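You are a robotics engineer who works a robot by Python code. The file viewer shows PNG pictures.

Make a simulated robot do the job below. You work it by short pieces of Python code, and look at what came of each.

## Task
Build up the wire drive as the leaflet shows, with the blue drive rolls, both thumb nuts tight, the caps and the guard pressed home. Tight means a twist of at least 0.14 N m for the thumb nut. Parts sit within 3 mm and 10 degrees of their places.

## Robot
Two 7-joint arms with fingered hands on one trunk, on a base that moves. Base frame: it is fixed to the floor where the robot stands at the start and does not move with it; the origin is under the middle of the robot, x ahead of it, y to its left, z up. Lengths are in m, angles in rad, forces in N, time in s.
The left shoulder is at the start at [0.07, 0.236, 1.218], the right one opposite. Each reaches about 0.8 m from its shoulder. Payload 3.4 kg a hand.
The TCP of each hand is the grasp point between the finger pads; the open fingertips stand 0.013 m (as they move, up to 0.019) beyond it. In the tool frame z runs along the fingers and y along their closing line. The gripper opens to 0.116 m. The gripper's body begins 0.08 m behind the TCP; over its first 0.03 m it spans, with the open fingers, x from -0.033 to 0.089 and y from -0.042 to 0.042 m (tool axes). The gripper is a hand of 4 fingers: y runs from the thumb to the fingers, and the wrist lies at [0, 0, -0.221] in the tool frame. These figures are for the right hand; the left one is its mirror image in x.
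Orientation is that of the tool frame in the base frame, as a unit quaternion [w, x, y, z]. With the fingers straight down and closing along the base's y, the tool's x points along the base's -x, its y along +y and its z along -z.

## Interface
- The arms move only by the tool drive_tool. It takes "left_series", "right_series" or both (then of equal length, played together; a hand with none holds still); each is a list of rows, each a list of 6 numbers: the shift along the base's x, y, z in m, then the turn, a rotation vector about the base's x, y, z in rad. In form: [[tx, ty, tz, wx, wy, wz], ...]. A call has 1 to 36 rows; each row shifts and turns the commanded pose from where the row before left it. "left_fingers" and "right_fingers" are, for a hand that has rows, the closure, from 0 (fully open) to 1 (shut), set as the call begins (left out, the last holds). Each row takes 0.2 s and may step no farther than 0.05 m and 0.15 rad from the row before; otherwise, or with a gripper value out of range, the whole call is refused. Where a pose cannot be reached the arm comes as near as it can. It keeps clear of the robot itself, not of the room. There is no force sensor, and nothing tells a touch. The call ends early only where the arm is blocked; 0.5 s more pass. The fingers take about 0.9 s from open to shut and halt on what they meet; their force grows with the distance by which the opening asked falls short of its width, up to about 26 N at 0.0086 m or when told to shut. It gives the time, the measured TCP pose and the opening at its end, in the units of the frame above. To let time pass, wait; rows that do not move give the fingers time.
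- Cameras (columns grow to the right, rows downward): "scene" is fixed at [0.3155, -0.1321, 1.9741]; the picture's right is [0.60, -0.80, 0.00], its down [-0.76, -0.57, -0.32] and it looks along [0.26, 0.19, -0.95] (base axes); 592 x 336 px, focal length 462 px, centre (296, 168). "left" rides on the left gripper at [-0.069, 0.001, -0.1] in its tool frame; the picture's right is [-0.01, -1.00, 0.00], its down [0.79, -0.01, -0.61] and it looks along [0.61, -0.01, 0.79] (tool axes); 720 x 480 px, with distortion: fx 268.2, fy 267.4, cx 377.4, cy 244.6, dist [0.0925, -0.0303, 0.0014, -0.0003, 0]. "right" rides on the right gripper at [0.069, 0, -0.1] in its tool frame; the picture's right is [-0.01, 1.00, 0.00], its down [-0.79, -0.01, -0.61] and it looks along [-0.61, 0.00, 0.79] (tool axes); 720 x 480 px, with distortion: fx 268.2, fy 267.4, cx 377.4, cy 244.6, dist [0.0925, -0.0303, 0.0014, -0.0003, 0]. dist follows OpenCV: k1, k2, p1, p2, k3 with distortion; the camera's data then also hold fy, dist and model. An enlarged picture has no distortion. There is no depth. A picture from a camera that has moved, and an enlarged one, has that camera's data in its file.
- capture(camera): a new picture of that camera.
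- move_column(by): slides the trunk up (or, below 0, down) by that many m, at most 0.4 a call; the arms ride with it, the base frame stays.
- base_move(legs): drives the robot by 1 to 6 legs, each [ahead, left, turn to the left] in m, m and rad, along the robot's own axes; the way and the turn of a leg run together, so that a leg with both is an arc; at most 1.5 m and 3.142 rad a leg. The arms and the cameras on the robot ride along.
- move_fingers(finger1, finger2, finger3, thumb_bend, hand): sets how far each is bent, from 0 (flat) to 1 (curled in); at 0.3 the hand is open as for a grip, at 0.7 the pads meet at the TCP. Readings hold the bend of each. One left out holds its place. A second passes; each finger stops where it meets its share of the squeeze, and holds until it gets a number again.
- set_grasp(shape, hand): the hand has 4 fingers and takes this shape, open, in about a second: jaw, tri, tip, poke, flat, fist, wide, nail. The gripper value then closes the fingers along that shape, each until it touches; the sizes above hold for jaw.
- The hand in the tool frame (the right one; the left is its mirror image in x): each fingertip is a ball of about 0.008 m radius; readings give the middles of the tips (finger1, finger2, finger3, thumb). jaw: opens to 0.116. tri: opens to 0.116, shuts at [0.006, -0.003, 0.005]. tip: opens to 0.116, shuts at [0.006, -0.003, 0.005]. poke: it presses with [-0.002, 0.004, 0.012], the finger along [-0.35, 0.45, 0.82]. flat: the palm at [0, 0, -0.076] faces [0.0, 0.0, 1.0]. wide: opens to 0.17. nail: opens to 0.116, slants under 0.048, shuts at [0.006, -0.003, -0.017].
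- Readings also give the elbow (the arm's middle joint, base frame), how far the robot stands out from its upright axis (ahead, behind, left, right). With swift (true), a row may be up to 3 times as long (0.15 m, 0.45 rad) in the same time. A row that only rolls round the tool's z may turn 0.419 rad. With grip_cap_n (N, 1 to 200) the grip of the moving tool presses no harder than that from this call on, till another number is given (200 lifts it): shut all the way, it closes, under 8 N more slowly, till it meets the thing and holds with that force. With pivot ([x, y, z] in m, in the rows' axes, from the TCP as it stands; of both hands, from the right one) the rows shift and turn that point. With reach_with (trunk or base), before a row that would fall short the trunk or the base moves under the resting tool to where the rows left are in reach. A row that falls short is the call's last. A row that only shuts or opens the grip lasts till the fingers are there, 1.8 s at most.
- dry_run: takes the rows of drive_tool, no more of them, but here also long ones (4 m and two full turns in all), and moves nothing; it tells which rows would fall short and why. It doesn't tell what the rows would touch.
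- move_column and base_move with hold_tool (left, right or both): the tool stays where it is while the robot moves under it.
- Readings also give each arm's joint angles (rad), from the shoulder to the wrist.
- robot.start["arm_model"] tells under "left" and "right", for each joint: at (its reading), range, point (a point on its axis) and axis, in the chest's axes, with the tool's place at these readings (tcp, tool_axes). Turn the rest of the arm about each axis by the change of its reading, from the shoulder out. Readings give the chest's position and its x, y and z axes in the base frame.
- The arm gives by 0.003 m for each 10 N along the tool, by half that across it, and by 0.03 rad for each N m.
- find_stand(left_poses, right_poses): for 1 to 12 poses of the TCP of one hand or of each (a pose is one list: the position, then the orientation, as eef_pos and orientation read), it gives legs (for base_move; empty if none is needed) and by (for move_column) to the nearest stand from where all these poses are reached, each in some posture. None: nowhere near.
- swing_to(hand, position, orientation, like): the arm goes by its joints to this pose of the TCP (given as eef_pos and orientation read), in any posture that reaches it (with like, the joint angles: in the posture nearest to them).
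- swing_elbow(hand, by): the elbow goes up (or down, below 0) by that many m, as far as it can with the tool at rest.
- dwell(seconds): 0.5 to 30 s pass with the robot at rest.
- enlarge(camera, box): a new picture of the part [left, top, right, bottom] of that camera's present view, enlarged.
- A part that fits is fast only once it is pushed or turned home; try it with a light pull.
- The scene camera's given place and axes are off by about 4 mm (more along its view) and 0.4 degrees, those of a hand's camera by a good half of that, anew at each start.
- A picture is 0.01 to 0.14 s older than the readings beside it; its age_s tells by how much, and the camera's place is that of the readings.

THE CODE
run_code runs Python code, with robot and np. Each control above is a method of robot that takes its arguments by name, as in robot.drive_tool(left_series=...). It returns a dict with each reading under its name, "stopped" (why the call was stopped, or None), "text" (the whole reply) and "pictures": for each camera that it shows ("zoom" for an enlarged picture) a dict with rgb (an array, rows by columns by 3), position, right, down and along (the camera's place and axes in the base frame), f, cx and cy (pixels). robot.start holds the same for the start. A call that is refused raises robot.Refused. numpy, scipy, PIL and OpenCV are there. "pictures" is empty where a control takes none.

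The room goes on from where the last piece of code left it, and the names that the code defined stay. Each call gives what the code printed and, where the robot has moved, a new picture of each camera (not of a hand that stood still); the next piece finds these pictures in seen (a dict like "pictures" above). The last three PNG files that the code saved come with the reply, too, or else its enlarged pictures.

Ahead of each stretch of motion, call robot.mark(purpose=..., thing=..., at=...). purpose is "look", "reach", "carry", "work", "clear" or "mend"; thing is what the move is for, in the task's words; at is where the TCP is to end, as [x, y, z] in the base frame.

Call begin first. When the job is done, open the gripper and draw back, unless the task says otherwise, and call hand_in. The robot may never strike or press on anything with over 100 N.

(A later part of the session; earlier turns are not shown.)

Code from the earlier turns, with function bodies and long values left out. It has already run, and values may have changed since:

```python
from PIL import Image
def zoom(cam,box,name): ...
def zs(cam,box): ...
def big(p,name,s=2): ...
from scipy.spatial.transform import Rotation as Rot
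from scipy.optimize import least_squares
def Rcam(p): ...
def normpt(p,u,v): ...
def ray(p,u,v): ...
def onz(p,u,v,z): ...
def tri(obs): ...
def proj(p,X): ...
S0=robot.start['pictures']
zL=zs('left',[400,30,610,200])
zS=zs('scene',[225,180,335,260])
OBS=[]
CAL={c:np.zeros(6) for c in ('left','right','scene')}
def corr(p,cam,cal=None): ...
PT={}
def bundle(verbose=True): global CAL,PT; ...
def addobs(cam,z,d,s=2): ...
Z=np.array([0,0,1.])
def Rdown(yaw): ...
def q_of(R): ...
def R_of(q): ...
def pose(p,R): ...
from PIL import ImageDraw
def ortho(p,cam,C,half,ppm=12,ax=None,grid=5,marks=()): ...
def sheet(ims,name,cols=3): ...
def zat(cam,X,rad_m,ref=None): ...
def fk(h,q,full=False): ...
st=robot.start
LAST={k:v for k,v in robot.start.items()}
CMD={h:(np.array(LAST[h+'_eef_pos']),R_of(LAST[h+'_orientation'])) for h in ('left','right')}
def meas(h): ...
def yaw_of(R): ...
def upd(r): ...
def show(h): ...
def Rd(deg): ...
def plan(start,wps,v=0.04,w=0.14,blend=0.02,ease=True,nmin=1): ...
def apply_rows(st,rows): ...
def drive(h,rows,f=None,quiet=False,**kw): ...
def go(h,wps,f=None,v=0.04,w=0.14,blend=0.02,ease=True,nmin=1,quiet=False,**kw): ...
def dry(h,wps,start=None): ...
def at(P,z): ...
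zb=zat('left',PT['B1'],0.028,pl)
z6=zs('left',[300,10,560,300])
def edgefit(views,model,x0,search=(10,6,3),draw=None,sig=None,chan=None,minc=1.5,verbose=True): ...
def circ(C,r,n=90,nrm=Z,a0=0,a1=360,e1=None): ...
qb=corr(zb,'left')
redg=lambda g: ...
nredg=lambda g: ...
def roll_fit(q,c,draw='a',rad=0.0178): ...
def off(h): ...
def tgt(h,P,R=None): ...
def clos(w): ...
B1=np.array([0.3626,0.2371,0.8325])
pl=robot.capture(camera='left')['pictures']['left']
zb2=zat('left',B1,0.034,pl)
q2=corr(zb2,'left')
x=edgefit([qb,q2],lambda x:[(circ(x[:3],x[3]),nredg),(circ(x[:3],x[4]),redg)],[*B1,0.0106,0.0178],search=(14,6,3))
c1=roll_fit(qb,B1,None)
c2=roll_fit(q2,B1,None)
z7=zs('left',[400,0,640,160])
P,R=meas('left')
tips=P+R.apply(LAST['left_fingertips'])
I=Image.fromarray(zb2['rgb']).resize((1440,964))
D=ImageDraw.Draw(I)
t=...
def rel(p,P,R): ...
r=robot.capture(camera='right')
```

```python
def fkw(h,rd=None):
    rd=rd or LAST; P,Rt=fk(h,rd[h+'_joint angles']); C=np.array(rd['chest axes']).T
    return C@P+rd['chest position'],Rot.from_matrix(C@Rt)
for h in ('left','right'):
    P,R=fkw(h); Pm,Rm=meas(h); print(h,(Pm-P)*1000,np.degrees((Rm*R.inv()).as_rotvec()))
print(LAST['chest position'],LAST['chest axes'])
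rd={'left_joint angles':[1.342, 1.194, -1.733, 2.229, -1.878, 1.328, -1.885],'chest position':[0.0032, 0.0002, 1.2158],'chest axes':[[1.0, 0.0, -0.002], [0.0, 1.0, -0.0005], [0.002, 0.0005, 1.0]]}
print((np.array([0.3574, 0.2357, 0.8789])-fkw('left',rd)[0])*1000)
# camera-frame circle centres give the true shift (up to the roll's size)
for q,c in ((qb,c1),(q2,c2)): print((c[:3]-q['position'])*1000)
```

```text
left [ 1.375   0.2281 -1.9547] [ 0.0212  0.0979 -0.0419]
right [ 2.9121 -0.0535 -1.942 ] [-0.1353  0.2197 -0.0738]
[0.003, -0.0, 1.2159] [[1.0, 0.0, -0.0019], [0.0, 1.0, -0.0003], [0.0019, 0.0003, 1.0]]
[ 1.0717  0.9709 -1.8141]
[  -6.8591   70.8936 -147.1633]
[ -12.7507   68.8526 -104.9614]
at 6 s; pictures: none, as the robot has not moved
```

```python
EXT={'left':(np.array([-0.069,0.001,-0.1]),Rcam({'right':np.array([-0.010,-1,0]),'down':np.array([0.7943,-0.008,-0.6075]),'along':np.array([0.6075,-0.006,0.7943])})),
     'right':(np.array([0.069,0.0,-0.1]),Rcam({'right':np.array([-0.0089,1,-0.0018]),'down':np.array([-0.795,-0.008,-0.6065]),'along':np.array([-0.6065,-0.004,0.795])}))}
def tie(p,cam,PR=None):
    if cam=='scene': return p
    P,R=PR or meas(cam); t,M=EXT[cam]
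    Rt_cam=Rot.from_matrix(Rcam(p)@M.T)   # tool orientation implied by the camera's axes
    Rm=Rot.from_rotvec((Rt_cam*R.inv()).as_rotvec()*0.4)*R
    p['position']=P+Rm.apply(t); A=Rm.as_matrix()@M; p['right'],p['down'],p['along']=A.T; p['tcp']=(P,Rm); return p
PR0={h:(np.array(st[h+'_eef_pos']),R_of(st[h+'_orientation'])) for h in ('left','right')}
PR1=(np.array([0.3574, 0.2357, 0.8789]),R_of([0.002, 0.642, 0.767, 0.001]))
done=set()
for n,cam,p,u,v in OBS:
    if cam!='scene' and id(p) not in done and 'tcp' not in p:
        tie(p,cam,PR1 if (cam=='left' and p['position'][2]<1.0) else PR0[cam]); done.add(id(p))
tie(zb,'left',PR1); tie(zb2,'left'); tie(z7,'left')
_enl=robot.enlarge
def zs(cam,box):
    return tie(robot.enlarge(camera=cam,box=[int(b) for b in box])['pictures']['zoom'],cam)
def cap(cam): return tie(robot.capture(camera=cam)['pictures'][cam],cam)
def zat(cam,X,rad_m,ref=None):
    ref=ref or cap(cam)
    q=corr(ref,cam); c=proj(q,X)[0]; d=np.linalg.norm(np.array(X)-q['position']); r=max(rad_m/d*q['f']*1.15,12)
    H,W=ref['rgb'].shape[:2]
    box=[np.clip(c[0]-r*W/H,0,W-20),np.clip(c[1]-r,0,H-20),np.clip(c[0]+r*W/H,20,W),np.clip(c[1]+r,20,H)]
    return zs(cam,[int(round(b)) for b in box])
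addobs('left',z7,{'mFR':(1091,126)})
addobs('left',zb2,{'B1':tuple(proj(q2,c2[:3])[0])},1)
CAL={c:np.zeros(6) for c in CAL}
bundle()
q2=corr(zb2,'left')
x=edgefit([q2],lambda x:[(circ(x[:3],x[3]),nredg),(circ(x[:3],x[4]),redg)],[*onz(q2,357,241,PT['B1'][2]),0.0105,0.0176],search=(14,6,3),sig=[1,1,1e-5,1,1]); print(x)
for nm,(u,v) in {'bottom near edge':(716/2,213/2),'top near chamfer':(716/2,272/2)}.items():
    o,d=ray(q2,u,v); 
    from scipy.optimize import brentq
    for rr in (0.018,0.0175):
        f=lambda s:np.linalg.norm((o+s*d-x[:3])[:2])-rr; s=brentq(f,0.02,np.dot((x[:3]-o)[:2],d[:2])/np.dot(d[:2],d[:2])); print(nm,rr,(o+s*d-x[:3])[2]*1000)
P,R=meas('left'); print('in tool',R.inv().apply(x[:3]-P)*1000)
```

```text
{'left': array([ 0.0005, -0.001 , -0.0029, -0.0002, -0.0052,  0.0005]), 'right': array([ 0.0068, -0.0001,  0.0004, -0.0032,  0.0021, -0.0021]), 'scene': array([-0.0048, -0.0008,  0.0077,  0.0042,  0.0063, -0.0014])}
B1 [0.3636 0.235  0.8353] [0.21, 0.39, 0.54, 0.21, 0.64]
B2 [0.3246 0.2873 0.8358] [0.45, 0.17, 0.27, 0.12]
BL [0.4945 0.1409 0.9339] [0.34, 0.18, 0.17]
BR [ 0.5623 -0.0206  0.9343] [0.33, 0.34, 0.46]
C1 [ 0.7296 -0.0621  0.8286] [0.19, 0.19]
DL [0.4568 0.0693 0.9277] [0.06, 0.07, 0.14]
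DR [0.4845 0.0032 0.9276] [0.09, 0.15, 0.17]
FL [0.4138 0.1074 0.9338] [0.74, 0.19, 0.65]
FR [ 0.4814 -0.0544  0.9345] [0.07, 0.25, 0.31]
G_fl [ 1.0012 -0.0245  0.8429] [0.1, 0.1]
G_fr [ 1.043  -0.1246  0.8439] [0.06, 0.06]
G_nl [ 0.8188 -0.1008  0.8434] [0.67, 0.5]
G_nr [ 0.86   -0.2012  0.8436] [0.61, 0.4]
H_fl [ 0.9503 -0.0978  0.8628] [0.12, 0.12]
H_fr [ 0.9555 -0.109   0.8632] [0.1, 0.1]
H_nl [ 0.9074 -0.1148  0.8625] [1.45, 0.65]
H_nr [ 0.9119 -0.1262  0.8623] [1.32, 0.61]
N1 [0.5815 0.2673 0.8437] [0.43, 0.28, 0.71]
N2 [ 0.5006 -0.2473  0.847 ] [0.32, 0.29, 0.89]
PL [0.4914 0.0839 0.9246] [0.2, 0.28]
PR [0.5189 0.0177 0.9228] [0.06, 0.04, 0.15]
R1 [0.4466 0.3238 0.835 ] [0.32, 0.27, 0.44]
R2 [0.4255 0.2453 0.8354] [0.37, 0.04, 0.36]
T_fr [ 1.1486 -0.1687  0.8196] [0.19, 0.18]
W1 [0.4736 0.2693 0.8353] [0.3, 0.71, 0.23, 0.52]
W2 [0.3862 0.3084 0.8352] [0.19, 0.15, 0.28, 0.6]
cBL [0.5001 0.1575 0.8935] [0.05, 0.05]
cBR [ 0.5785 -0.0278  0.8947] [0.11, 0.29, 0.47]
cFL [0.3979 0.1142 0.896 ] [0.58, 0.55, 0.54]
cFR [ 0.4749 -0.0716  0.8931] [0.07, 0.07]
g_nf [ 0.5573 -0.1639  0.8504] [0.57, 0.05, 0.3]
g_nn [ 0.5473 -0.1721  0.8507] [0.75, 0.11, 1.35]
g_of [ 0.5707 -0.1793  0.851 ] [0.13, 0.11, 0.48]
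g_on [ 0.5615 -0.1878  0.8501] [0.41, 0.07, 1.3]
g_tip [ 0.5441 -0.1585  0.8353] [0.68, 0.28, 1.19]
mBL [0.4705 0.3905 0.8241] [0.12, 0.13, 0.41]
mBR [0.5314 0.2456 0.8237] [0.62, 0.27, 0.35, 0.14]
mFL [0.2514 0.2988 0.8238] [0.16, 0.2, 0.25]
mFR [0.3129 0.1534 0.8237] [0.56, 0.17, 0.05, 0.56, 0.73]
sL [0.4389 0.1599 0.8282] [0.04, 0.05]
sR [ 0.5366 -0.0732  0.8295] [0.1, 0.14, 0.18]
y2_nl [ 0.7923 -0.2443  0.8495] [0.01, 0.01]
y2_nr [ 0.7868 -0.2554  0.8485] [0.62, 0.4]
y2_ol [ 0.8079 -0.2538  0.8521] [0.04, 0.04]
y2_or [ 0.802  -0.2652  0.8518] [0.02, 0.02]
y2_tip [ 0.7783 -0.244   0.8338] [0.15, 0.14]
edgefit n 180 inl 180 med 0.12
[0.3638 0.2343 0.8353 0.0104 0.0175]
bottom near edge 0.018 -12.22253887246394
bottom near edge 0.0175 -13.3635385917813
top near chamfer 0.018 -1.6626396013005307
top near chamfer 0.0175 -2.699162394173893
in tool [-2.9777  0.3059  1.3941]
at 6 s; pictures: none, as the robot has not moved
```

```python
P,R=meas('left')
d=R.apply([-0.0008,0.0,0.0025])
drive('left',[[*map(float,d),0,0,0]],quiet=True)
drive('left',[[0,0,0,0,0,0]],f=1.0,grip_cap_n=15)
pl=cap('left'); P,R=meas('left')
zb3=zat('left',B1,0.034,pl); q3=corr(zb3,'left')
def roll_pose(q,c,draw='a'):
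    def model(x):
        n=np.array([x[3],x[4],1.]); return [(circ(x[:3],0.0104,nrm=n),nredg),(circ(x[:3],0.0175,nrm=n),redg)]
    return edgefit([q],model,[*c,0,0],search=(16,6,3),draw=draw)
x=roll_pose(q3,x[:3]); print(x); print('in tool',R.inv().apply(x[:3]-P)*1000)
```

```text
t 8.1 left P [0.3626 0.2369 0.8377] yaw -80.0 err mm [-2.0972  1.2729  7.6   ] rot deg [-0.23 -0.1   0.12] w 0.0234 stopped None
   q [1.262, 1.14, -1.768, 2.126, -1.944, 1.241, -1.908] elbow [0.2009, 0.4711, 1.167]
   tips [[-0.0187, 0.0201, 0.0049], [0.019, 0.024, 0.0044], [0.0194, -0.0165, 0.0054], [-0.0182, -0.0229, 0.0064]] bend [0.62, 0.59, 0.64, 0.61]
edgefit n 180 inl 180 med 0.23
[ 0.3644  0.2347  0.8354 -0.0013  0.0036]
in tool [-2.4502  1.3543  2.2852]
at 8 s; pictures: scene, left, a.png
```

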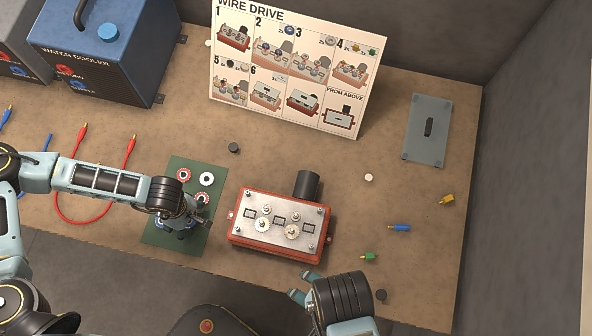

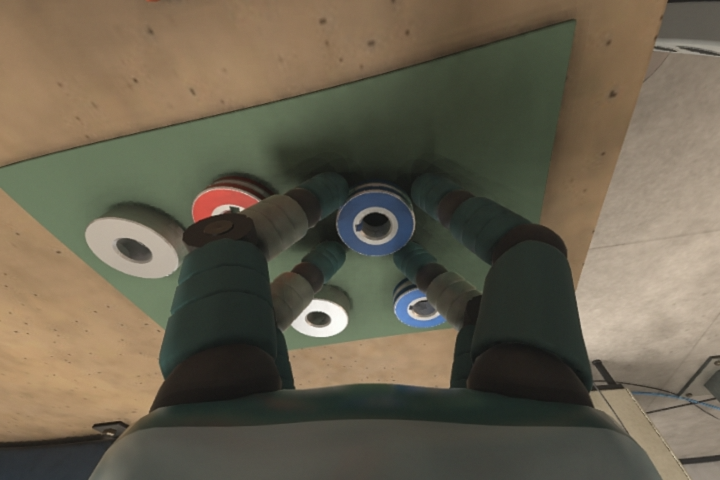

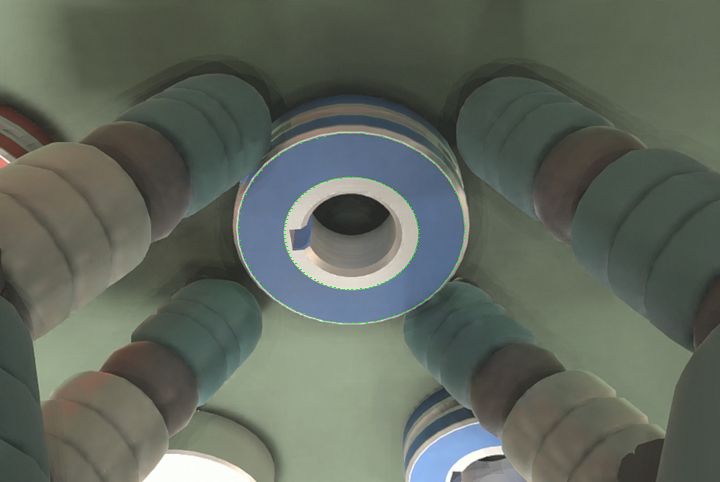

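```python
robot.mark(purpose='mend',thing='blue drive roll',at=[float(v) for v in meas('left')[0]])
drive('left',[[0,0,0.0035,0,0,0],[0]*6,[0]*6],f=1.0,grip_cap_n=15)
pl=cap('left'); P,R=meas('left')
zb3=zat('left',B1,0.034,pl); q3=corr(zb3,'left')
x=roll_pose(q3,x[:3]); print(x); print('in tool',R.inv().apply(x[:3]-P)*1000)
```

```text
t 9.3 left P [0.3637 0.2375 0.8361] yaw -80.0 err mm [-0.9972  1.8729  2.5   ] rot deg [ 0.   -0.    0.12] w 0.0157 stopped None
   q [1.26, 1.138, -1.77, 2.128, -1.951, 1.244, -1.901] elbow [0.2028, 0.4739, 1.1667]
   tips [[-0.0195, 0.0162, 0.0038], [0.0184, 0.0175, 0.0043], [0.0189, -0.0098, 0.0041], [-0.0199, -0.0104, 0.0024]] bend [0.64, 0.64, 0.69, 0.66]
edgefit n 100 inl 51 med 0.97
[ 0.3665  0.2308  0.8433 -0.2538  0.0267]
in tool [-7.0652  1.5331 -7.1758]
at 9 s; pictures: scene, left, a.png
```

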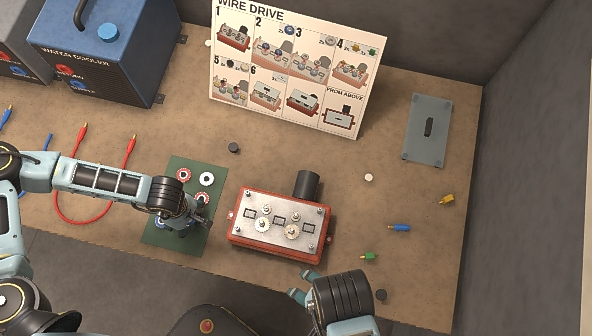

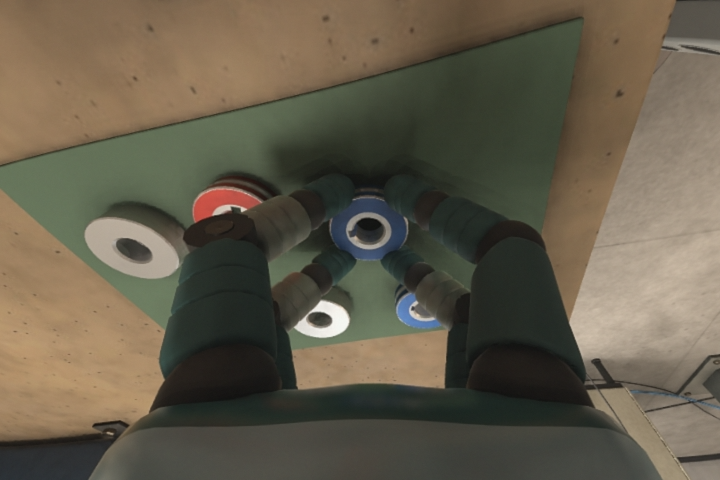

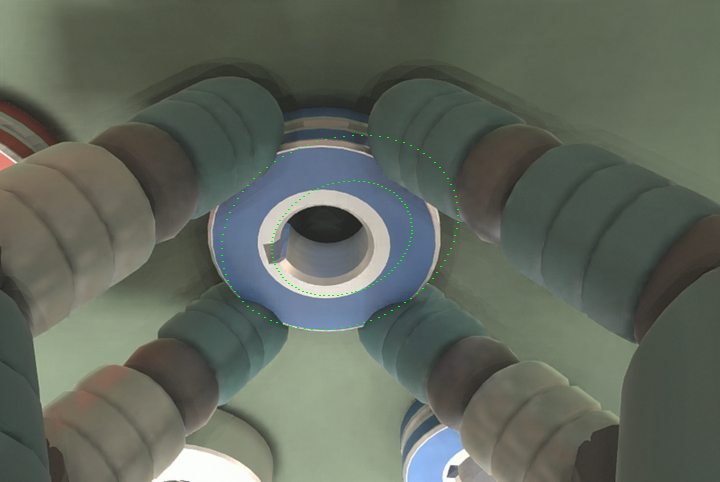

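```python
x=roll_pose(q3,onz(q3,324,244,0.8355)); print(x); print('in tool',R.inv().apply(x[:3]-P)*1000)
sheet([ortho(zb3,'left',x[:3],24,14,marks=(8,18))],'b')
```

```text
edgefit n 162 inl 156 med 0.18
[0.3683 0.2375 0.8355 0.0091 0.0146]
in tool [-0.764   4.5248  0.6143]
at 9 s; pictures: a.png, b.png
```

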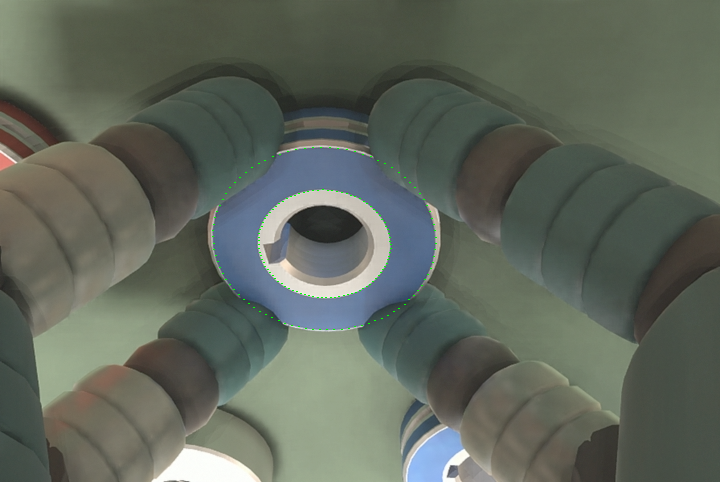

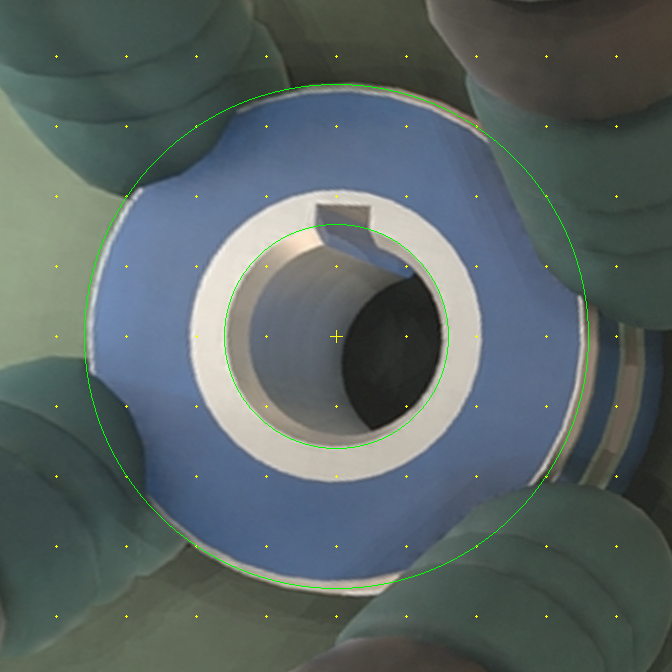

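```python
inh=R.inv().apply(x[:3]-P)
robot.mark(purpose='carry',thing='blue drive roll',at=[0.4845,0.003,0.905])
go('left',[(CMD['left'][0]+[0,0,0.03],CMD['left'][1])],v=0.012)
pl=cap('left'); P,R=meas('left')
zb3=zat('left',P+R.apply(inh),0.034,pl); q3=corr(zb3,'left')
x=roll_pose(q3,P+R.apply(inh)); print(x); print('in tool',R.inv().apply(x[:3]-P)*1000)
```

```text
t 10.7 left P [0.3633 0.2369 0.865 ] yaw -80.0 err mm [-1.3972  1.2729  1.4   ] rot deg [-0.07 -0.09  0.12] w 0.0157 stopped None
   q [1.306, 1.171, -1.73, 2.183, -1.897, 1.307, -1.902] elbow [0.1984, 0.4768, 1.1743]
   tips [[-0.0195, 0.0162, 0.0038], [0.0184, 0.0175, 0.0043], [0.0189, -0.0098, 0.0041], [-0.0199, -0.0104, 0.0024]] bend [0.64, 0.64, 0.69, 0.66]
edgefit n 163 inl 155 med 0.19
[ 0.3676  0.2368  0.8644 -0.0005  0.0133]
in tool [-0.8575  4.2603  0.6213]
at 11 s; pictures: scene, left, a.png
```

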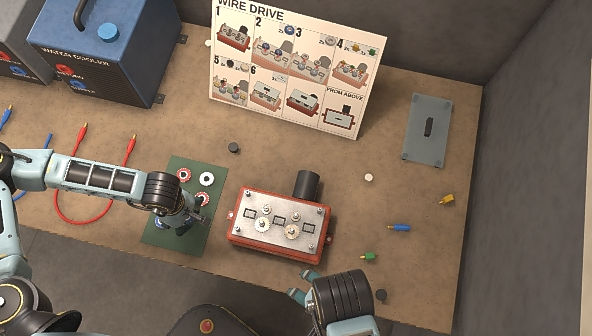

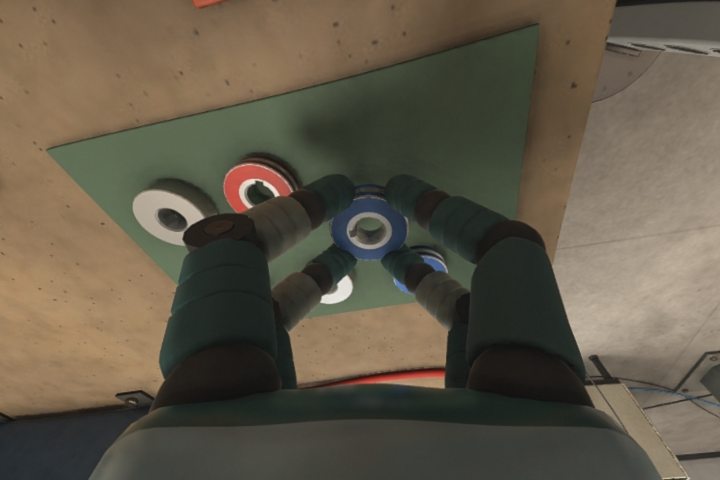

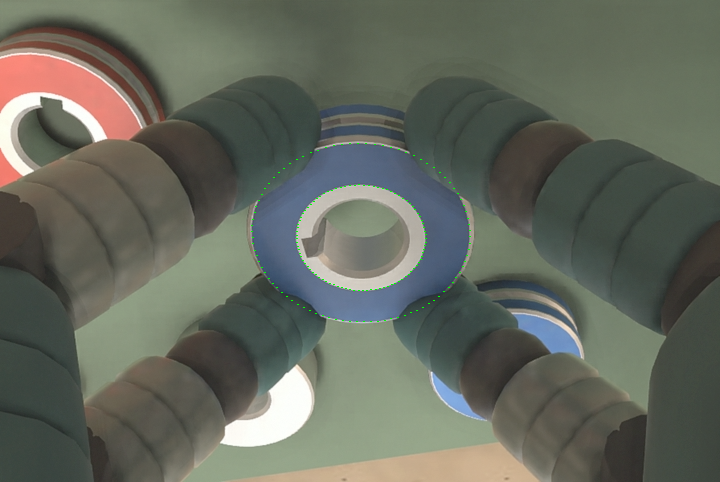

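```python
inh=R.inv().apply(x[:3]-P)
def dirv(deg): return np.array([np.cos(np.radians(deg)),np.sin(np.radians(deg)),0])
Pw=at(PT['DR'],0.985)-0.03*dirv(52)+0.012*dirv(142)
go('left',[(CMD['left'][0]+[0.01,-0.01,0.10],Rd(-55)),(Pw,Rd(52))],blend=0.04)
pl=cap('left')
zh1=zs('left',[200,0,560,240]); big(zh1,'a',2)
```

```text
t 16.0 left P [ 0.457  -0.0139  0.9849] yaw 52.0 err mm [ 0.3856 -0.8234 -0.1   ] rot deg [-0.05  0.1  -0.05] w 0.0149 stopped None
   q [1.501, 0.232, -1.51, 1.525, -1.639, 1.611, 0.627] elbow [0.3417, 0.2716, 1.1991]
   tips [[-0.0192, 0.016, 0.0028], [0.0189, 0.0174, 0.0032], [0.0189, -0.0098, 0.0041], [-0.0189, -0.012, 0.0037]] bend [0.65, 0.65, 0.69, 0.66]
at 16 s; pictures: scene, left, a.png
```

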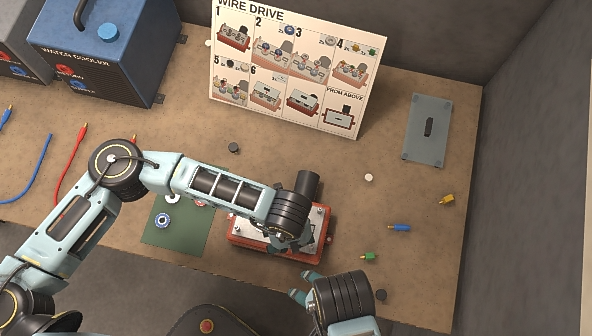

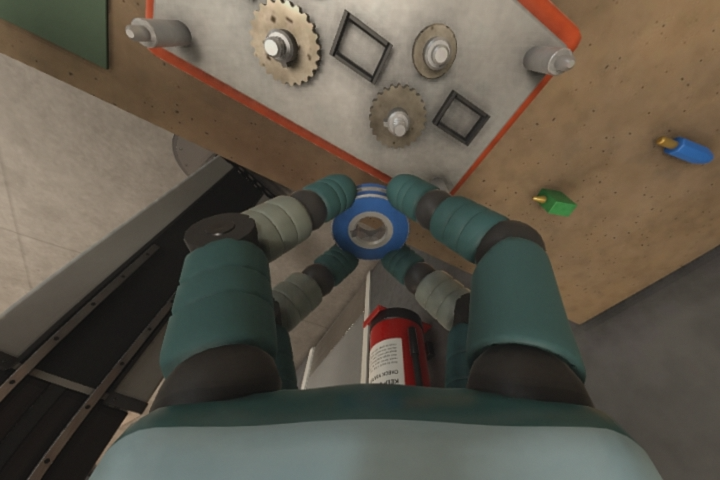

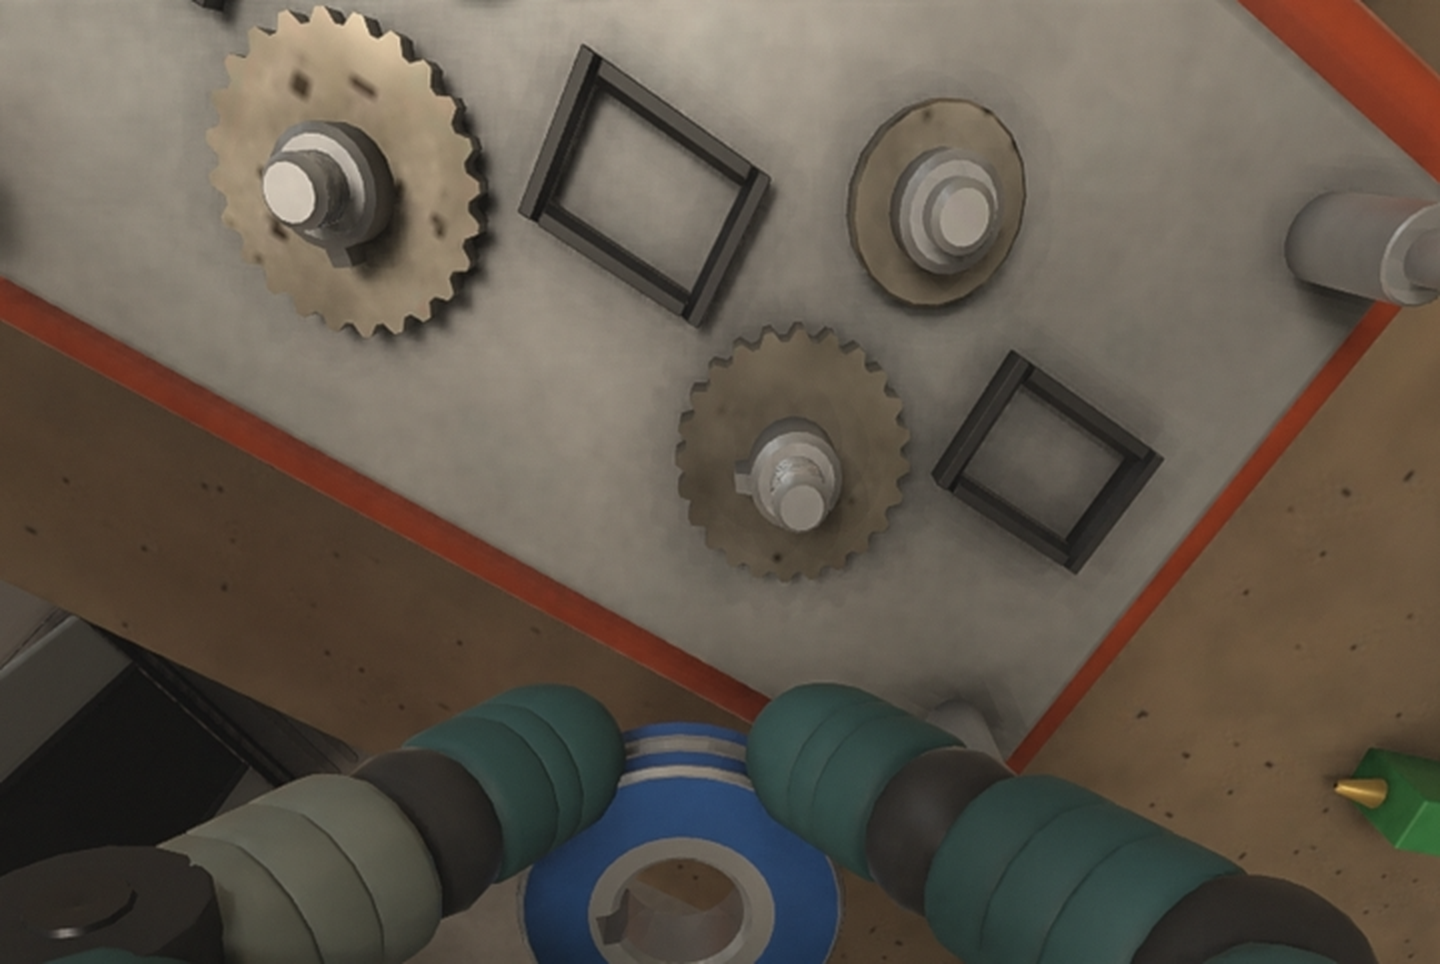

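```python
zDR=zat('left',at(PT['DR'],0.91),0.022,pl); zDL=zat('left',at(PT['DL'],0.91),0.022,pl); zPR=zat('left',at(PT['PR'],0.91),0.022,pl)
zFL=zat('left',at(PT['FL'],0.92),0.022,pl); zBR=zat('left',at(PT['BR'],0.92),0.022,pl)
zroll=zat('left',meas('left')[0]+meas('left')[1].apply(inh),0.022,pl)
sheet([Image.fromarray(z['rgb']) for z in (zDR,zDL,zPR,zroll)],'a',2)
sheet([Image.fromarray(z['rgb']) for z in (zFL,zBR)],'b',2)
pr=cap('right'); zr=zat('right',at(PT['DR'],0.93),0.06,pr); big(zr,'c',2)
```

```text
at 16 s; pictures: a.png, b.png, c.png
```

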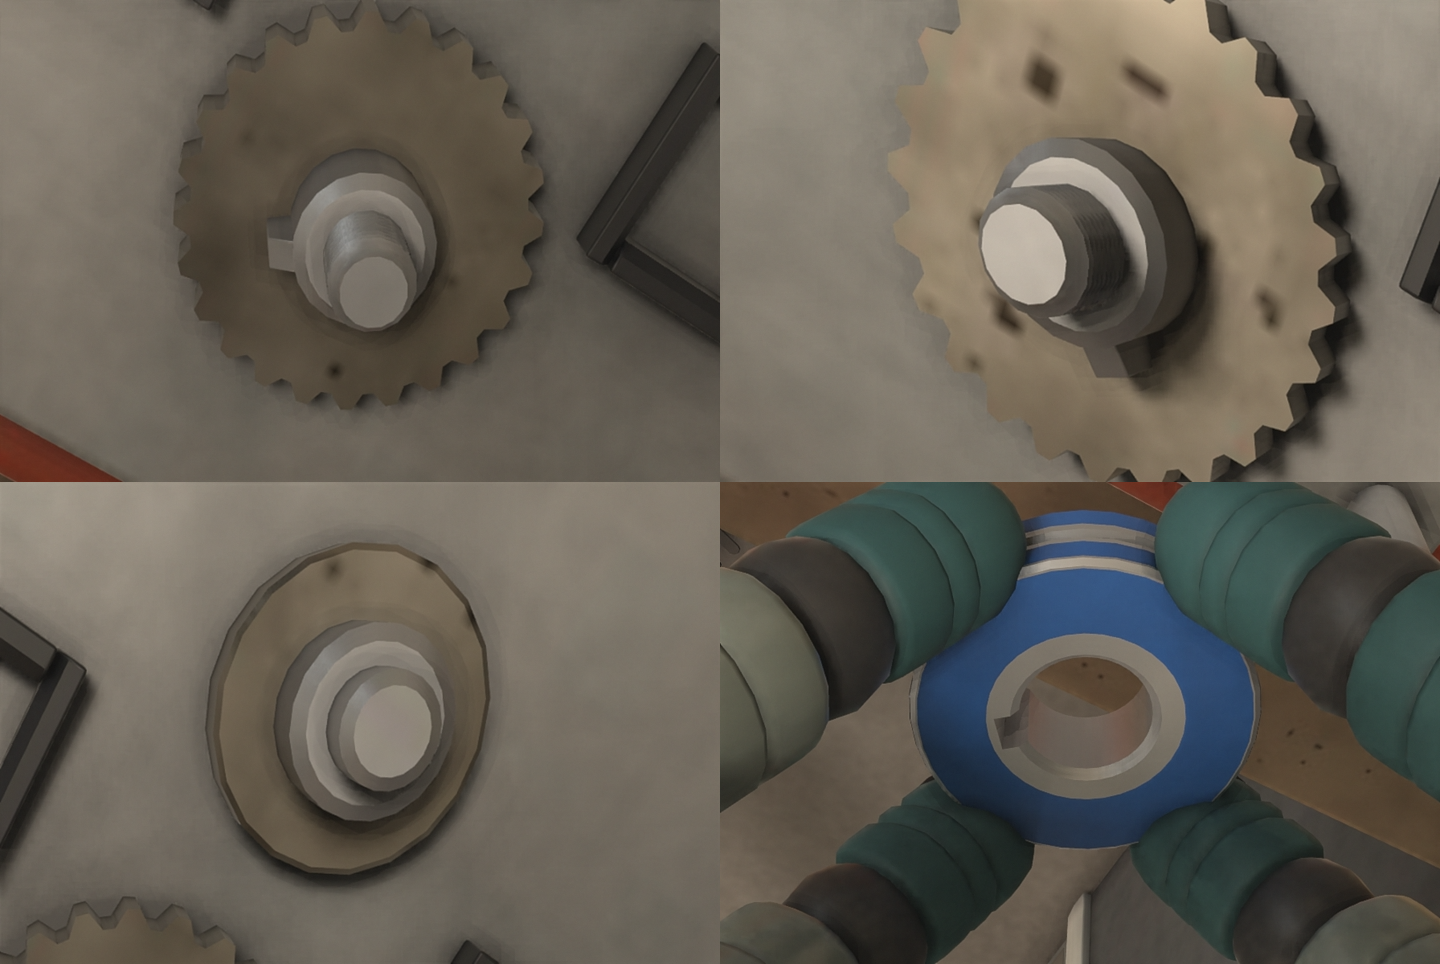

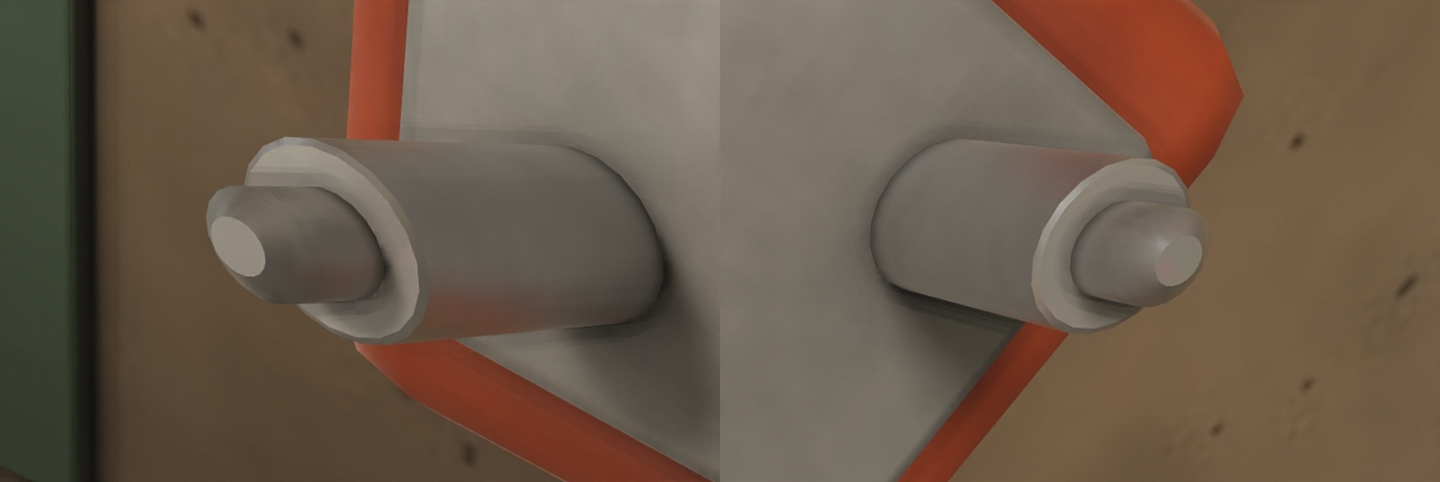

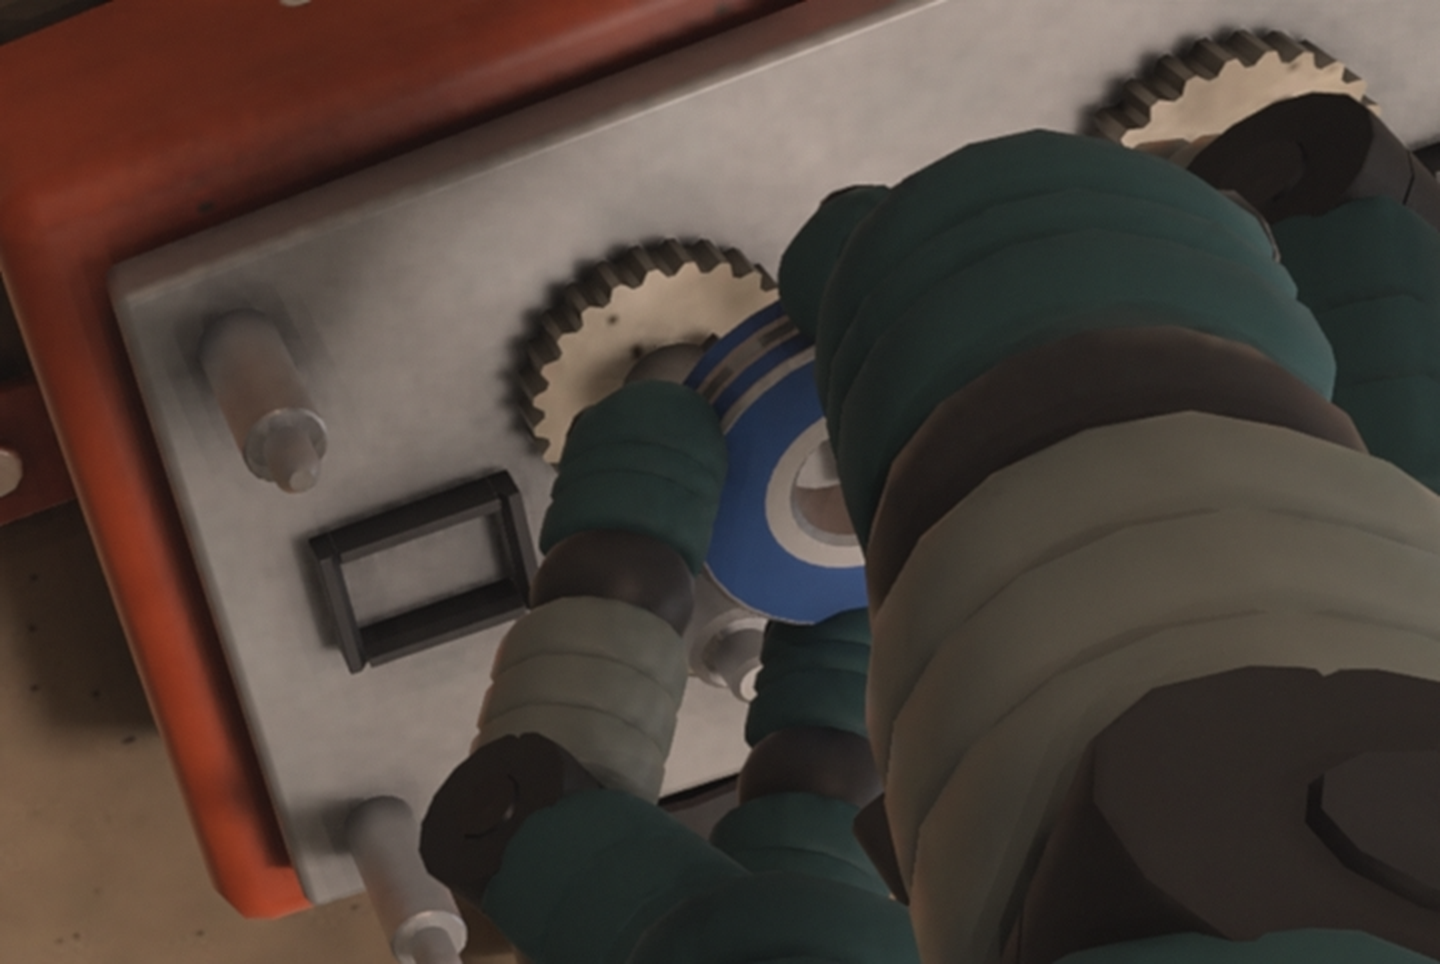

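```python
addobs('left',zDR,{'DR':(373,292)},1); addobs('left',zDL,{'DL':(302,254)},1); addobs('left',zPR,{'PR':(393,249)},1)
addobs('left',zFL,{'FL':(238,246)},1); addobs('left',zBR,{'BR':(458,261)},1)
addobs('left',zh1,{'fC_BL':(584,44),'fC_BR':(771,177),'fC_FR':(698,326),'fC_FL':(519,212),'fR_BL':(1012,350),'fR_BR':(1163,458),'fR_FR':(1076,574),'fR_FL':(932,474),'g_tip':(1337,789)})
def addobs0(cam,z,d,s=2):
    z=tie(dict(z),cam,PR0[cam]) if cam!='scene' else z; addobs(cam,z,d,s)
addobs0('left',zL,{'fL_BL':(267,653),'fL_BR':(388,605),'fL_FR':(409,692),'fL_FL':(296,737),'fC_BL':(581,531),'fC_BR':(713,482),'fC_FR':(723,570),'fC_FL':(602,619),'fR_BL':(925,393),'fR_BR':(1073,341),'fR_FR':(1072,438),'fR_FL':(935,492)})
addobs0('scene',zS,{'fL_BL':(300,235),'fL_BR':(397,258),'fL_FR':(377,328),'fL_FL':(279,304),'fC_BL':(544,294),'fC_BR':(642,317),'fC_FR':(624,388),'fC_FL':(526,365),'fR_BL':(792,354),'fR_BR':(891,378),'fR_FR':(874,450),'fR_FL':(775,426)})
addobs('right',zr,{'FR':(304,479),'fR_FR':(311,548),'fR_BR':(355,671),'fR_FL':(514,482)})
def vkey(o): return (o[1],)+tuple(np.round(o[2]['position'],2)) if o[1]!='scene' else ('scene',)
def bundle(verbose=True,only=None):
    global CAL,PT,VW
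    cnt={}
    for o in OBS: cnt.setdefault(o[0],set()).add(vkey(o))
    names=sorted(n for n in cnt if len(cnt[n])>1)
    obs=[o for o in OBS if o[0] in names]
    X0=[PT[n] if n in PT else tri([(corr(o[2],o[1]),o[3],o[4]) for o in obs if o[0]==n])[0] for n in names]
    cams=['left','right','scene']; views=sorted({vkey(o) for o in obs if o[1]!='scene'})
    sig={'left':[.0015]*3+[.003]*3,'right':[.0015]*3+[.003]*3,'scene':[.003,.003,.006]+[.005]*3}
    ni=np.array([names.index(o[0]) for o in obs]); ci=np.array([cams.index(o[1]) for o in obs]); vi=np.array([views.index(vkey(o)) if o[1]!='scene' else len(views) for o in obs])
    Pp=np.array([o[2]['position'] for o in obs]); Rp=np.array([Rcam(o[2]) for o in obs]); xy=np.array([normpt(o[2],o[3],o[4]) for o in obs]); ff=np.array([o[2]['f'] for o in obs])
    nv=len(views)
    def res(x):
        cal=x[:18].reshape(3,6); vw=np.vstack([x[18:18+6*nv].reshape(nv,6),np.zeros(6)]); X=x[18+6*nv:].reshape(-1,3)
        c=cal[ci]+vw[vi]
        pos=Pp+np.einsum('nij,nj->ni',Rp,c[:,:3]); Rr_=Rp@Rot.from_rotvec(c[:,3:]).as_matrix()
        d=np.einsum('nji,nj->ni',Rr_,X[ni]-pos); e=(d[:,:2]/d[:,2:]-xy)
        sg=np.sqrt((0.8/ff)**2+(0.00012/d[:,2])**2)
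        r=e/sg[:,None]; r=r/np.sqrt(np.sqrt(1+(r**2).sum(1,keepdims=True)/4))
        res.e=np.linalg.norm(e,axis=1)*d[:,2]*1000
        return np.r_[r.ravel(),np.concatenate([cal[i]/sig[c_] for i,c_ in enumerate(cams)]),(vw[:-1]/([0.001]*3+[0.002]*3)).ravel()]
    s=least_squares(res,np.r_[np.concatenate([CAL[c] for c in cams]),np.zeros(6*nv),np.ravel(X0)],x_scale=0.001); res(s.x)
    CAL={c:s.x[6*i:6*i+6] for i,c in enumerate(cams)}; PT.update(dict(zip(names,s.x[18+6*nv:].reshape(-1,3)))); VW=dict(zip(views,s.x[18:18+6*nv].reshape(nv,6)))
    print({k:(v*1000).round(1) for k,v in CAL.items()})
    for k,v in VW.items(): print(k[0],np.array(k[1:]),(v*1000).round(1))
    if verbose:
        for n in names:
            if only is None or any(n.startswith(a) for a in only): print(n,PT[n],[round(float(res.e[i]),2) for i,o in enumerate(obs) if o[0]==n])
bundle(only=['B','F','D','P','f','m','c','g','W'])
HC=(PT['BL']+PT['BR']+PT['FL']+PT['FR'])/4
U=(PT['BR']+PT['FR']-PT['BL']-PT['FL']); U[2]=0; U/=np.linalg.norm(U); V=np.cross(Z,U)
print(HC,np.degrees(np.arctan2(V[1],V[0])))
for n in sorted(PT):
    if n[0] in 'DPFfc' or n in('BL','BR'): print(n,((PT[n]-HC)@np.array([U,V,Z]).T*1000).round(2))
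```

```text
{'left': array([ 0.9, -1.4, -2. , -0.1, -3.3, -0.3]), 'right': array([ 2.1, -0.4,  0.4, -1.4,  3.2, -1.6]), 'scene': array([-1.4, -0.5,  2.8,  3.7,  4.4, -2. ])}
left [0.37 0.17 0.98] [ 0.1 -0.8 -0.1  0.6  0.6  1.1]
left [0.38 0.17 0.94] [ 0.4 -0.4  0.5  0.1  0.1 -0.1]
left [0.5  0.04 1.08] [-0.1  0.8 -0.3 -0.3 -0.6  0. ]
left [0.58 0.19 1.27] [-0.  -0.2 -1.  -0.4 -1.5 -1.1]
right [ 0.31 -0.16  1.25] [ 0.9 -0.2  0.2 -0.6  1.4 -0.7]
B1 [0.3626 0.2349 0.8326] [0.21, 0.42, 0.43, 0.2, 0.03]
B2 [0.3232 0.2875 0.833 ] [0.55, 0.33, 0.27, 0.16]
BL [0.4946 0.1403 0.9315] [0.43, 0.27, 0.19]
BR [ 0.5629 -0.0223  0.9312] [0.39, 0.14, 0.42, 0.07]
DL [0.4565 0.068  0.9253] [0.33, 0.24, 0.14, 0.06]
DR [0.4845 0.0014 0.9251] [0.42, 0.15, 0.1, 0.06]
FL [0.4133 0.1062 0.9315] [0.82, 0.05, 0.82, 0.03]
FR [ 0.4816 -0.0561  0.932 ] [0.13, 0.81, 0.21, 0.56]
PL [0.4915 0.083  0.922 ] [0.2, 0.41]
PR [0.5194 0.0161 0.9201] [0.46, 0.07, 0.04, 0.08]
W1 [0.4733 0.2694 0.833 ] [0.23, 0.8, 0.12, 0.11]
W2 [0.385  0.3087 0.8326] [0.29, 0.16, 0.37, 0.17]
cBL [0.5001 0.1571 0.8909] [0.09, 0.15]
cBR [ 0.5793 -0.0295  0.8915] [0.16, 0.41, 0.5]
cFL [0.3973 0.1133 0.8933] [0.65, 0.38, 0.56]
cFR [ 0.4752 -0.0738  0.89  ] [0.13, 0.21]
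fC_BL [0.492  0.0591 0.8982] [0.07, 0.03, 0.31]
fC_BR [0.5029 0.0329 0.8995] [0.19, 0.36, 0.08]
fC_FL [0.4731 0.0508 0.8997] [0.17, 0.61, 0.76]
fC_FR [0.484  0.0249 0.8978] [0.13, 0.18, 0.1]
fL_BL [0.464  0.1258 0.8966] [0.05, 0.08]
fL_BR [0.4753 0.0993 0.8971] [0.02, 0.04]
fL_FL [0.4447 0.1171 0.899 ] [0.17, 0.24]
fL_FR [0.4557 0.0913 0.8979] [0.16, 0.25]
fR_BL [ 0.52   -0.007   0.8978] [0.96, 0.74, 0.09]
fR_BR [ 0.5306 -0.0332  0.9002] [0.15, 0.29, 0.53, 0.64]
fR_FL [ 0.501  -0.0148  0.8968] [0.55, 2.53, 0.58, 0.07]
fR_FR [ 0.5118 -0.0421  0.8979] [0.33, 0.32, 0.41, 0.94]
g_nf [ 0.5581 -0.1663  0.8471] [0.25, 0.05, 0.51]
g_nn [ 0.5482 -0.1746  0.8473] [0.7, 0.11, 1.48]
g_of [ 0.5717 -0.182   0.8474] [0.04, 0.03, 0.44]
g_on [ 0.5625 -0.1904  0.8467] [0.16, 0.03, 1.43]
g_tip [ 0.5447 -0.1609  0.8321] [0.59, 0.35, 1.21, 0.78]
mBL [0.4699 0.3914 0.8216] [0.17, 0.11, 0.33]
mBR [0.5314 0.2455 0.8211] [0.25, 0.34, 0.5, 0.02]
mFL [0.2496 0.299  0.8211] [0.18, 0.25, 0.16]
mFR [0.3115 0.1527 0.8207] [0.41, 0.2, 0.11, 0.02, 0.01]
[0.4881 0.042  0.9316] 22.814239978490807
BL [-88.07  44.09  -0.09]
BR [88.32 44.01 -0.33]
DL [-36.18 -19.    -6.26]
DR [ 36.04 -19.01  -6.45]
FL [-88.14 -44.09  -0.04]
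FR [ 87.9  -44.01   0.47]
PL [-36.43  19.    -9.52]
PR [ 36.05  18.87 -11.48]
cBL [-101.43   55.71  -40.71]
cBR [101.24  56.39 -40.05]
cFL [-100.91  -55.99  -38.3 ]
cFR [101.69 -56.79 -41.53]
fC_BL [-14.21  10.25 -33.4 ]
fC_BR [ 14.12  10.2  -32.07]
fC_FL [-13.95 -10.36 -31.84]
fC_FR [ 14.23 -10.36 -33.77]
fL_BL [-86.53  10.28 -34.95]
fL_BR [-57.77  10.41 -34.46]
fL_FL [-86.07 -10.85 -32.6 ]
fL_FR [-57.96 -10.76 -33.62]
fR_BL [ 57.57  10.39 -33.73]
fR_BR [ 85.78  10.03 -31.35]
fR_FL [ 57.38 -10.12 -34.71]
fR_FR [ 86.7  -10.72 -33.67]
at 16 s; pictures: none, as the robot has not moved
```

```python
HM={'BL':(-88,44,0),'BR':(88,44,0),'FL':(-88,-44,0),'FR':(88,-44,0),'DL':(-36,-19,-6.3),'DR':(36,-19,-6.3),'PL':(-36,19,-11.4),'PR':(36,19,-11.4)}
def hw(p,H=None):
    C,a=H or (HC,np.arctan2(U[1],U[0])); u=np.array([np.cos(a),np.sin(a),0]); v=np.cross(Z,u)
    return C+np.array(p,float)@np.array([u,v,Z])/1000
def hl(X): return (np.array(X)-HC)@np.array([U,V,Z]).T*1000
def locate(picks,cam,tilt=True):
    """picks: list of (pic,name_or_local,u,v) -> housing centre and angle in this view's reading frame"""
    def res(x):
        r=[]
        for p,n,u,v in picks:
            X=hw(HM[n] if isinstance(n,str) else n,(x[:3],x[3])); X=x[:3]+Rot.from_rotvec([x[4],x[5],0]).apply(X-x[:3])
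            q=corr(p,cam); r+=list((proj(q,X)[0]-[u,v])/q['f']*np.linalg.norm(X-q['position'])/0.00008)
        return np.r_[r,x[4:6]/0.002,(x[:3]-HC)/0.003,(x[3]-np.arctan2(U[1],U[0]))/0.004]
    s=least_squares(res,np.r_[HC,np.arctan2(U[1],U[0]),0,0],x_scale=0.001)
    print('locate: dC',((s.x[:3]-HC)*1000).round(2),'dang',np.degrees(s.x[3]-np.arctan2(U[1],U[0])).round(2),'tilt',s.x[4:].round(4),'res',(s.fun[:2*len(picks)]*0.08).round(2))
    return s.x[:3],s.x[3]
H1=locate([(zDR,'DR',373,292),(zDL,'DL',302,254),(zPR,'PR',393,249),(zFL,'FL',238,246),(zBR,'BR',458,261)],'left')
# shaft steps from DL's oblique view
q=corr(zDL,'left'); c=hw(HM['DL'],H1)
def axis_fit(q,c,items,draw='a'):
    x0=[c[0],c[1]]
    for dz,r,a0,a1 in items: x0+=[dz/1000,r/1000]
    def model(x): return [(circ([x[0],x[1],c[2]+x[2+2*i]],x[3+2*i],60,a0=it[2],a1=it[3]),0) for i,it in enumerate(items)]
    x=edgefit([q],model,x0,search=(8,4,2),draw=draw,sig=[.0002,.0002,1e-5]+[1]*(len(x0)-3),minc=0.8); print((x[:2]-c[:2])*1000,(x[2:]*1000).reshape(-1,2)); return x
axis_fit(q,c,[(0,3.1,0,360),(-12.5,5.8,-80,110),(-13.7,6.9,-40,110),(-24,6.9,-20,100)])
q=corr(zPR,'left'); c=hw(HM['PR'],H1)
axis_fit(q,c,[(0,3.2,0,360),(-1,4.2,60,300),(-7.5,5.8,60,300),(-8.7,6.9,90,270),(-19,11,0,360)],'b')
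q=dict(corr(zb2,'left',{'left':CAL['left']+VW[[k for k in VW if k[0]=='left' and abs(k[3]-0.94)<.011][0]]}))
print(edgefit([q],lambda x:[(circ(x[:3],x[3]),nredg),(circ(x[:3],x[4]),redg)],[*PT['B1'],0.0105,0.0176],search=(14,6,3),sig=[1,1,1e-5,1,1])*1000)
```

```text
locate: dC [ 0.34  0.29 -0.56] dang -0.01 tilt [-0.0001 -0.0011] res [-0.08  0.06  0.17  0.12 -0.08 -0.09 -0.05 -0.06  0.03 -0.02]
edgefit n 239 inl 236 med 0.16
[ 0.0435 -0.0061] [[ -0.       2.9711]
 [-13.0265   5.5748]
 [-14.2164   6.765 ]
 [-25.0633   6.7234]]
edgefit n 299 inl 295 med 0.14
[-0.0261 -0.1452] [[  0.       2.9859]
 [ -1.0198   3.9825]
 [ -8.0974   5.5692]
 [ -9.2215   6.7653]
 [-19.9614  11.4187]]
edgefit n 180 inl 180 med 0.12
[362.669  234.9345 832.6278  10.5419  17.6309]
at 16 s; pictures: a.png, b.png
```

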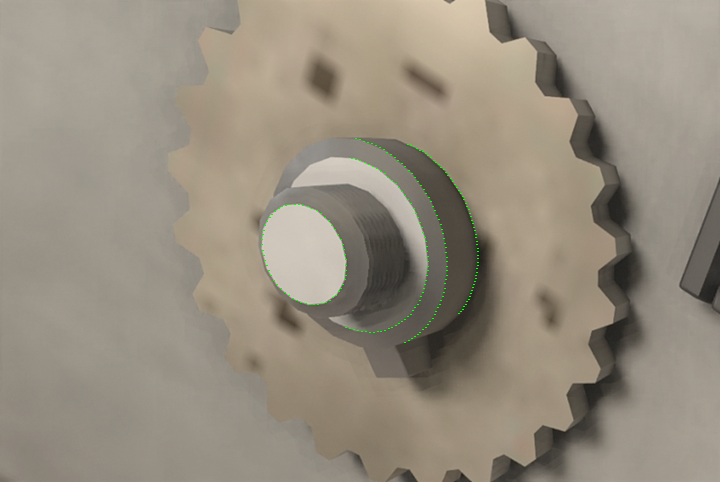

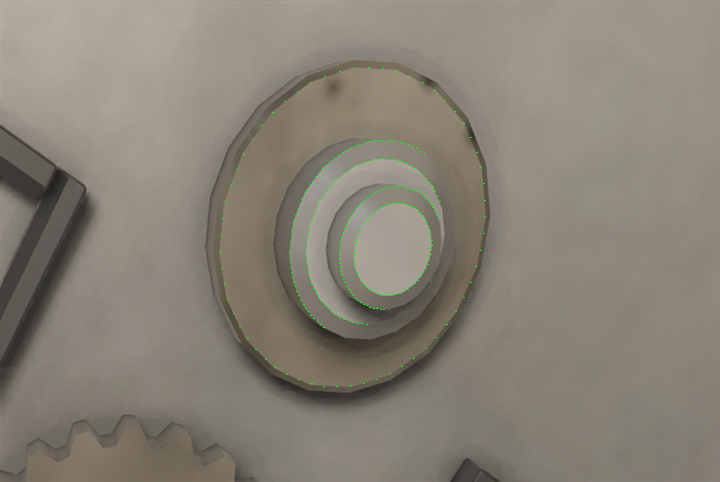

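```python
RI,RO=0.0105,0.0176
def roll_pose(q,c,draw='a',search=(16,6,3)):
    def model(x):
        n=np.array([x[3],x[4],1.]); return [(circ(x[:3],RI,nrm=n),nredg),(circ(x[:3],RO,nrm=n),redg)]
    return edgefit([q],model,[*c,0,0],search=search,draw=draw)
P,R=meas('left'); xr=roll_pose(corr(zroll,'left'),P+R.apply(inh),None); print(xr); inh=R.inv().apply(xr[:3]-P); print(inh*1000)
sheet([ortho(zDR,'left',hw((36,-19,-6.3-15.5),H1),12,24,grid=2,marks=(6.8,)),ortho(zDL,'left',hw((-36,-19,-6.3-15.5),H1),12,24,grid=2,marks=(6.8,)),ortho(zroll,'left',xr[:3],12,24,grid=2,marks=(7.1,))],'a')
```

```text
edgefit n 156 inl 153 med 0.17
[ 0.4549 -0.0117  0.9825  0.0326 -0.0149]
[-0.4616  3.0211  2.3612]
at 16 s; pictures: a.png
```

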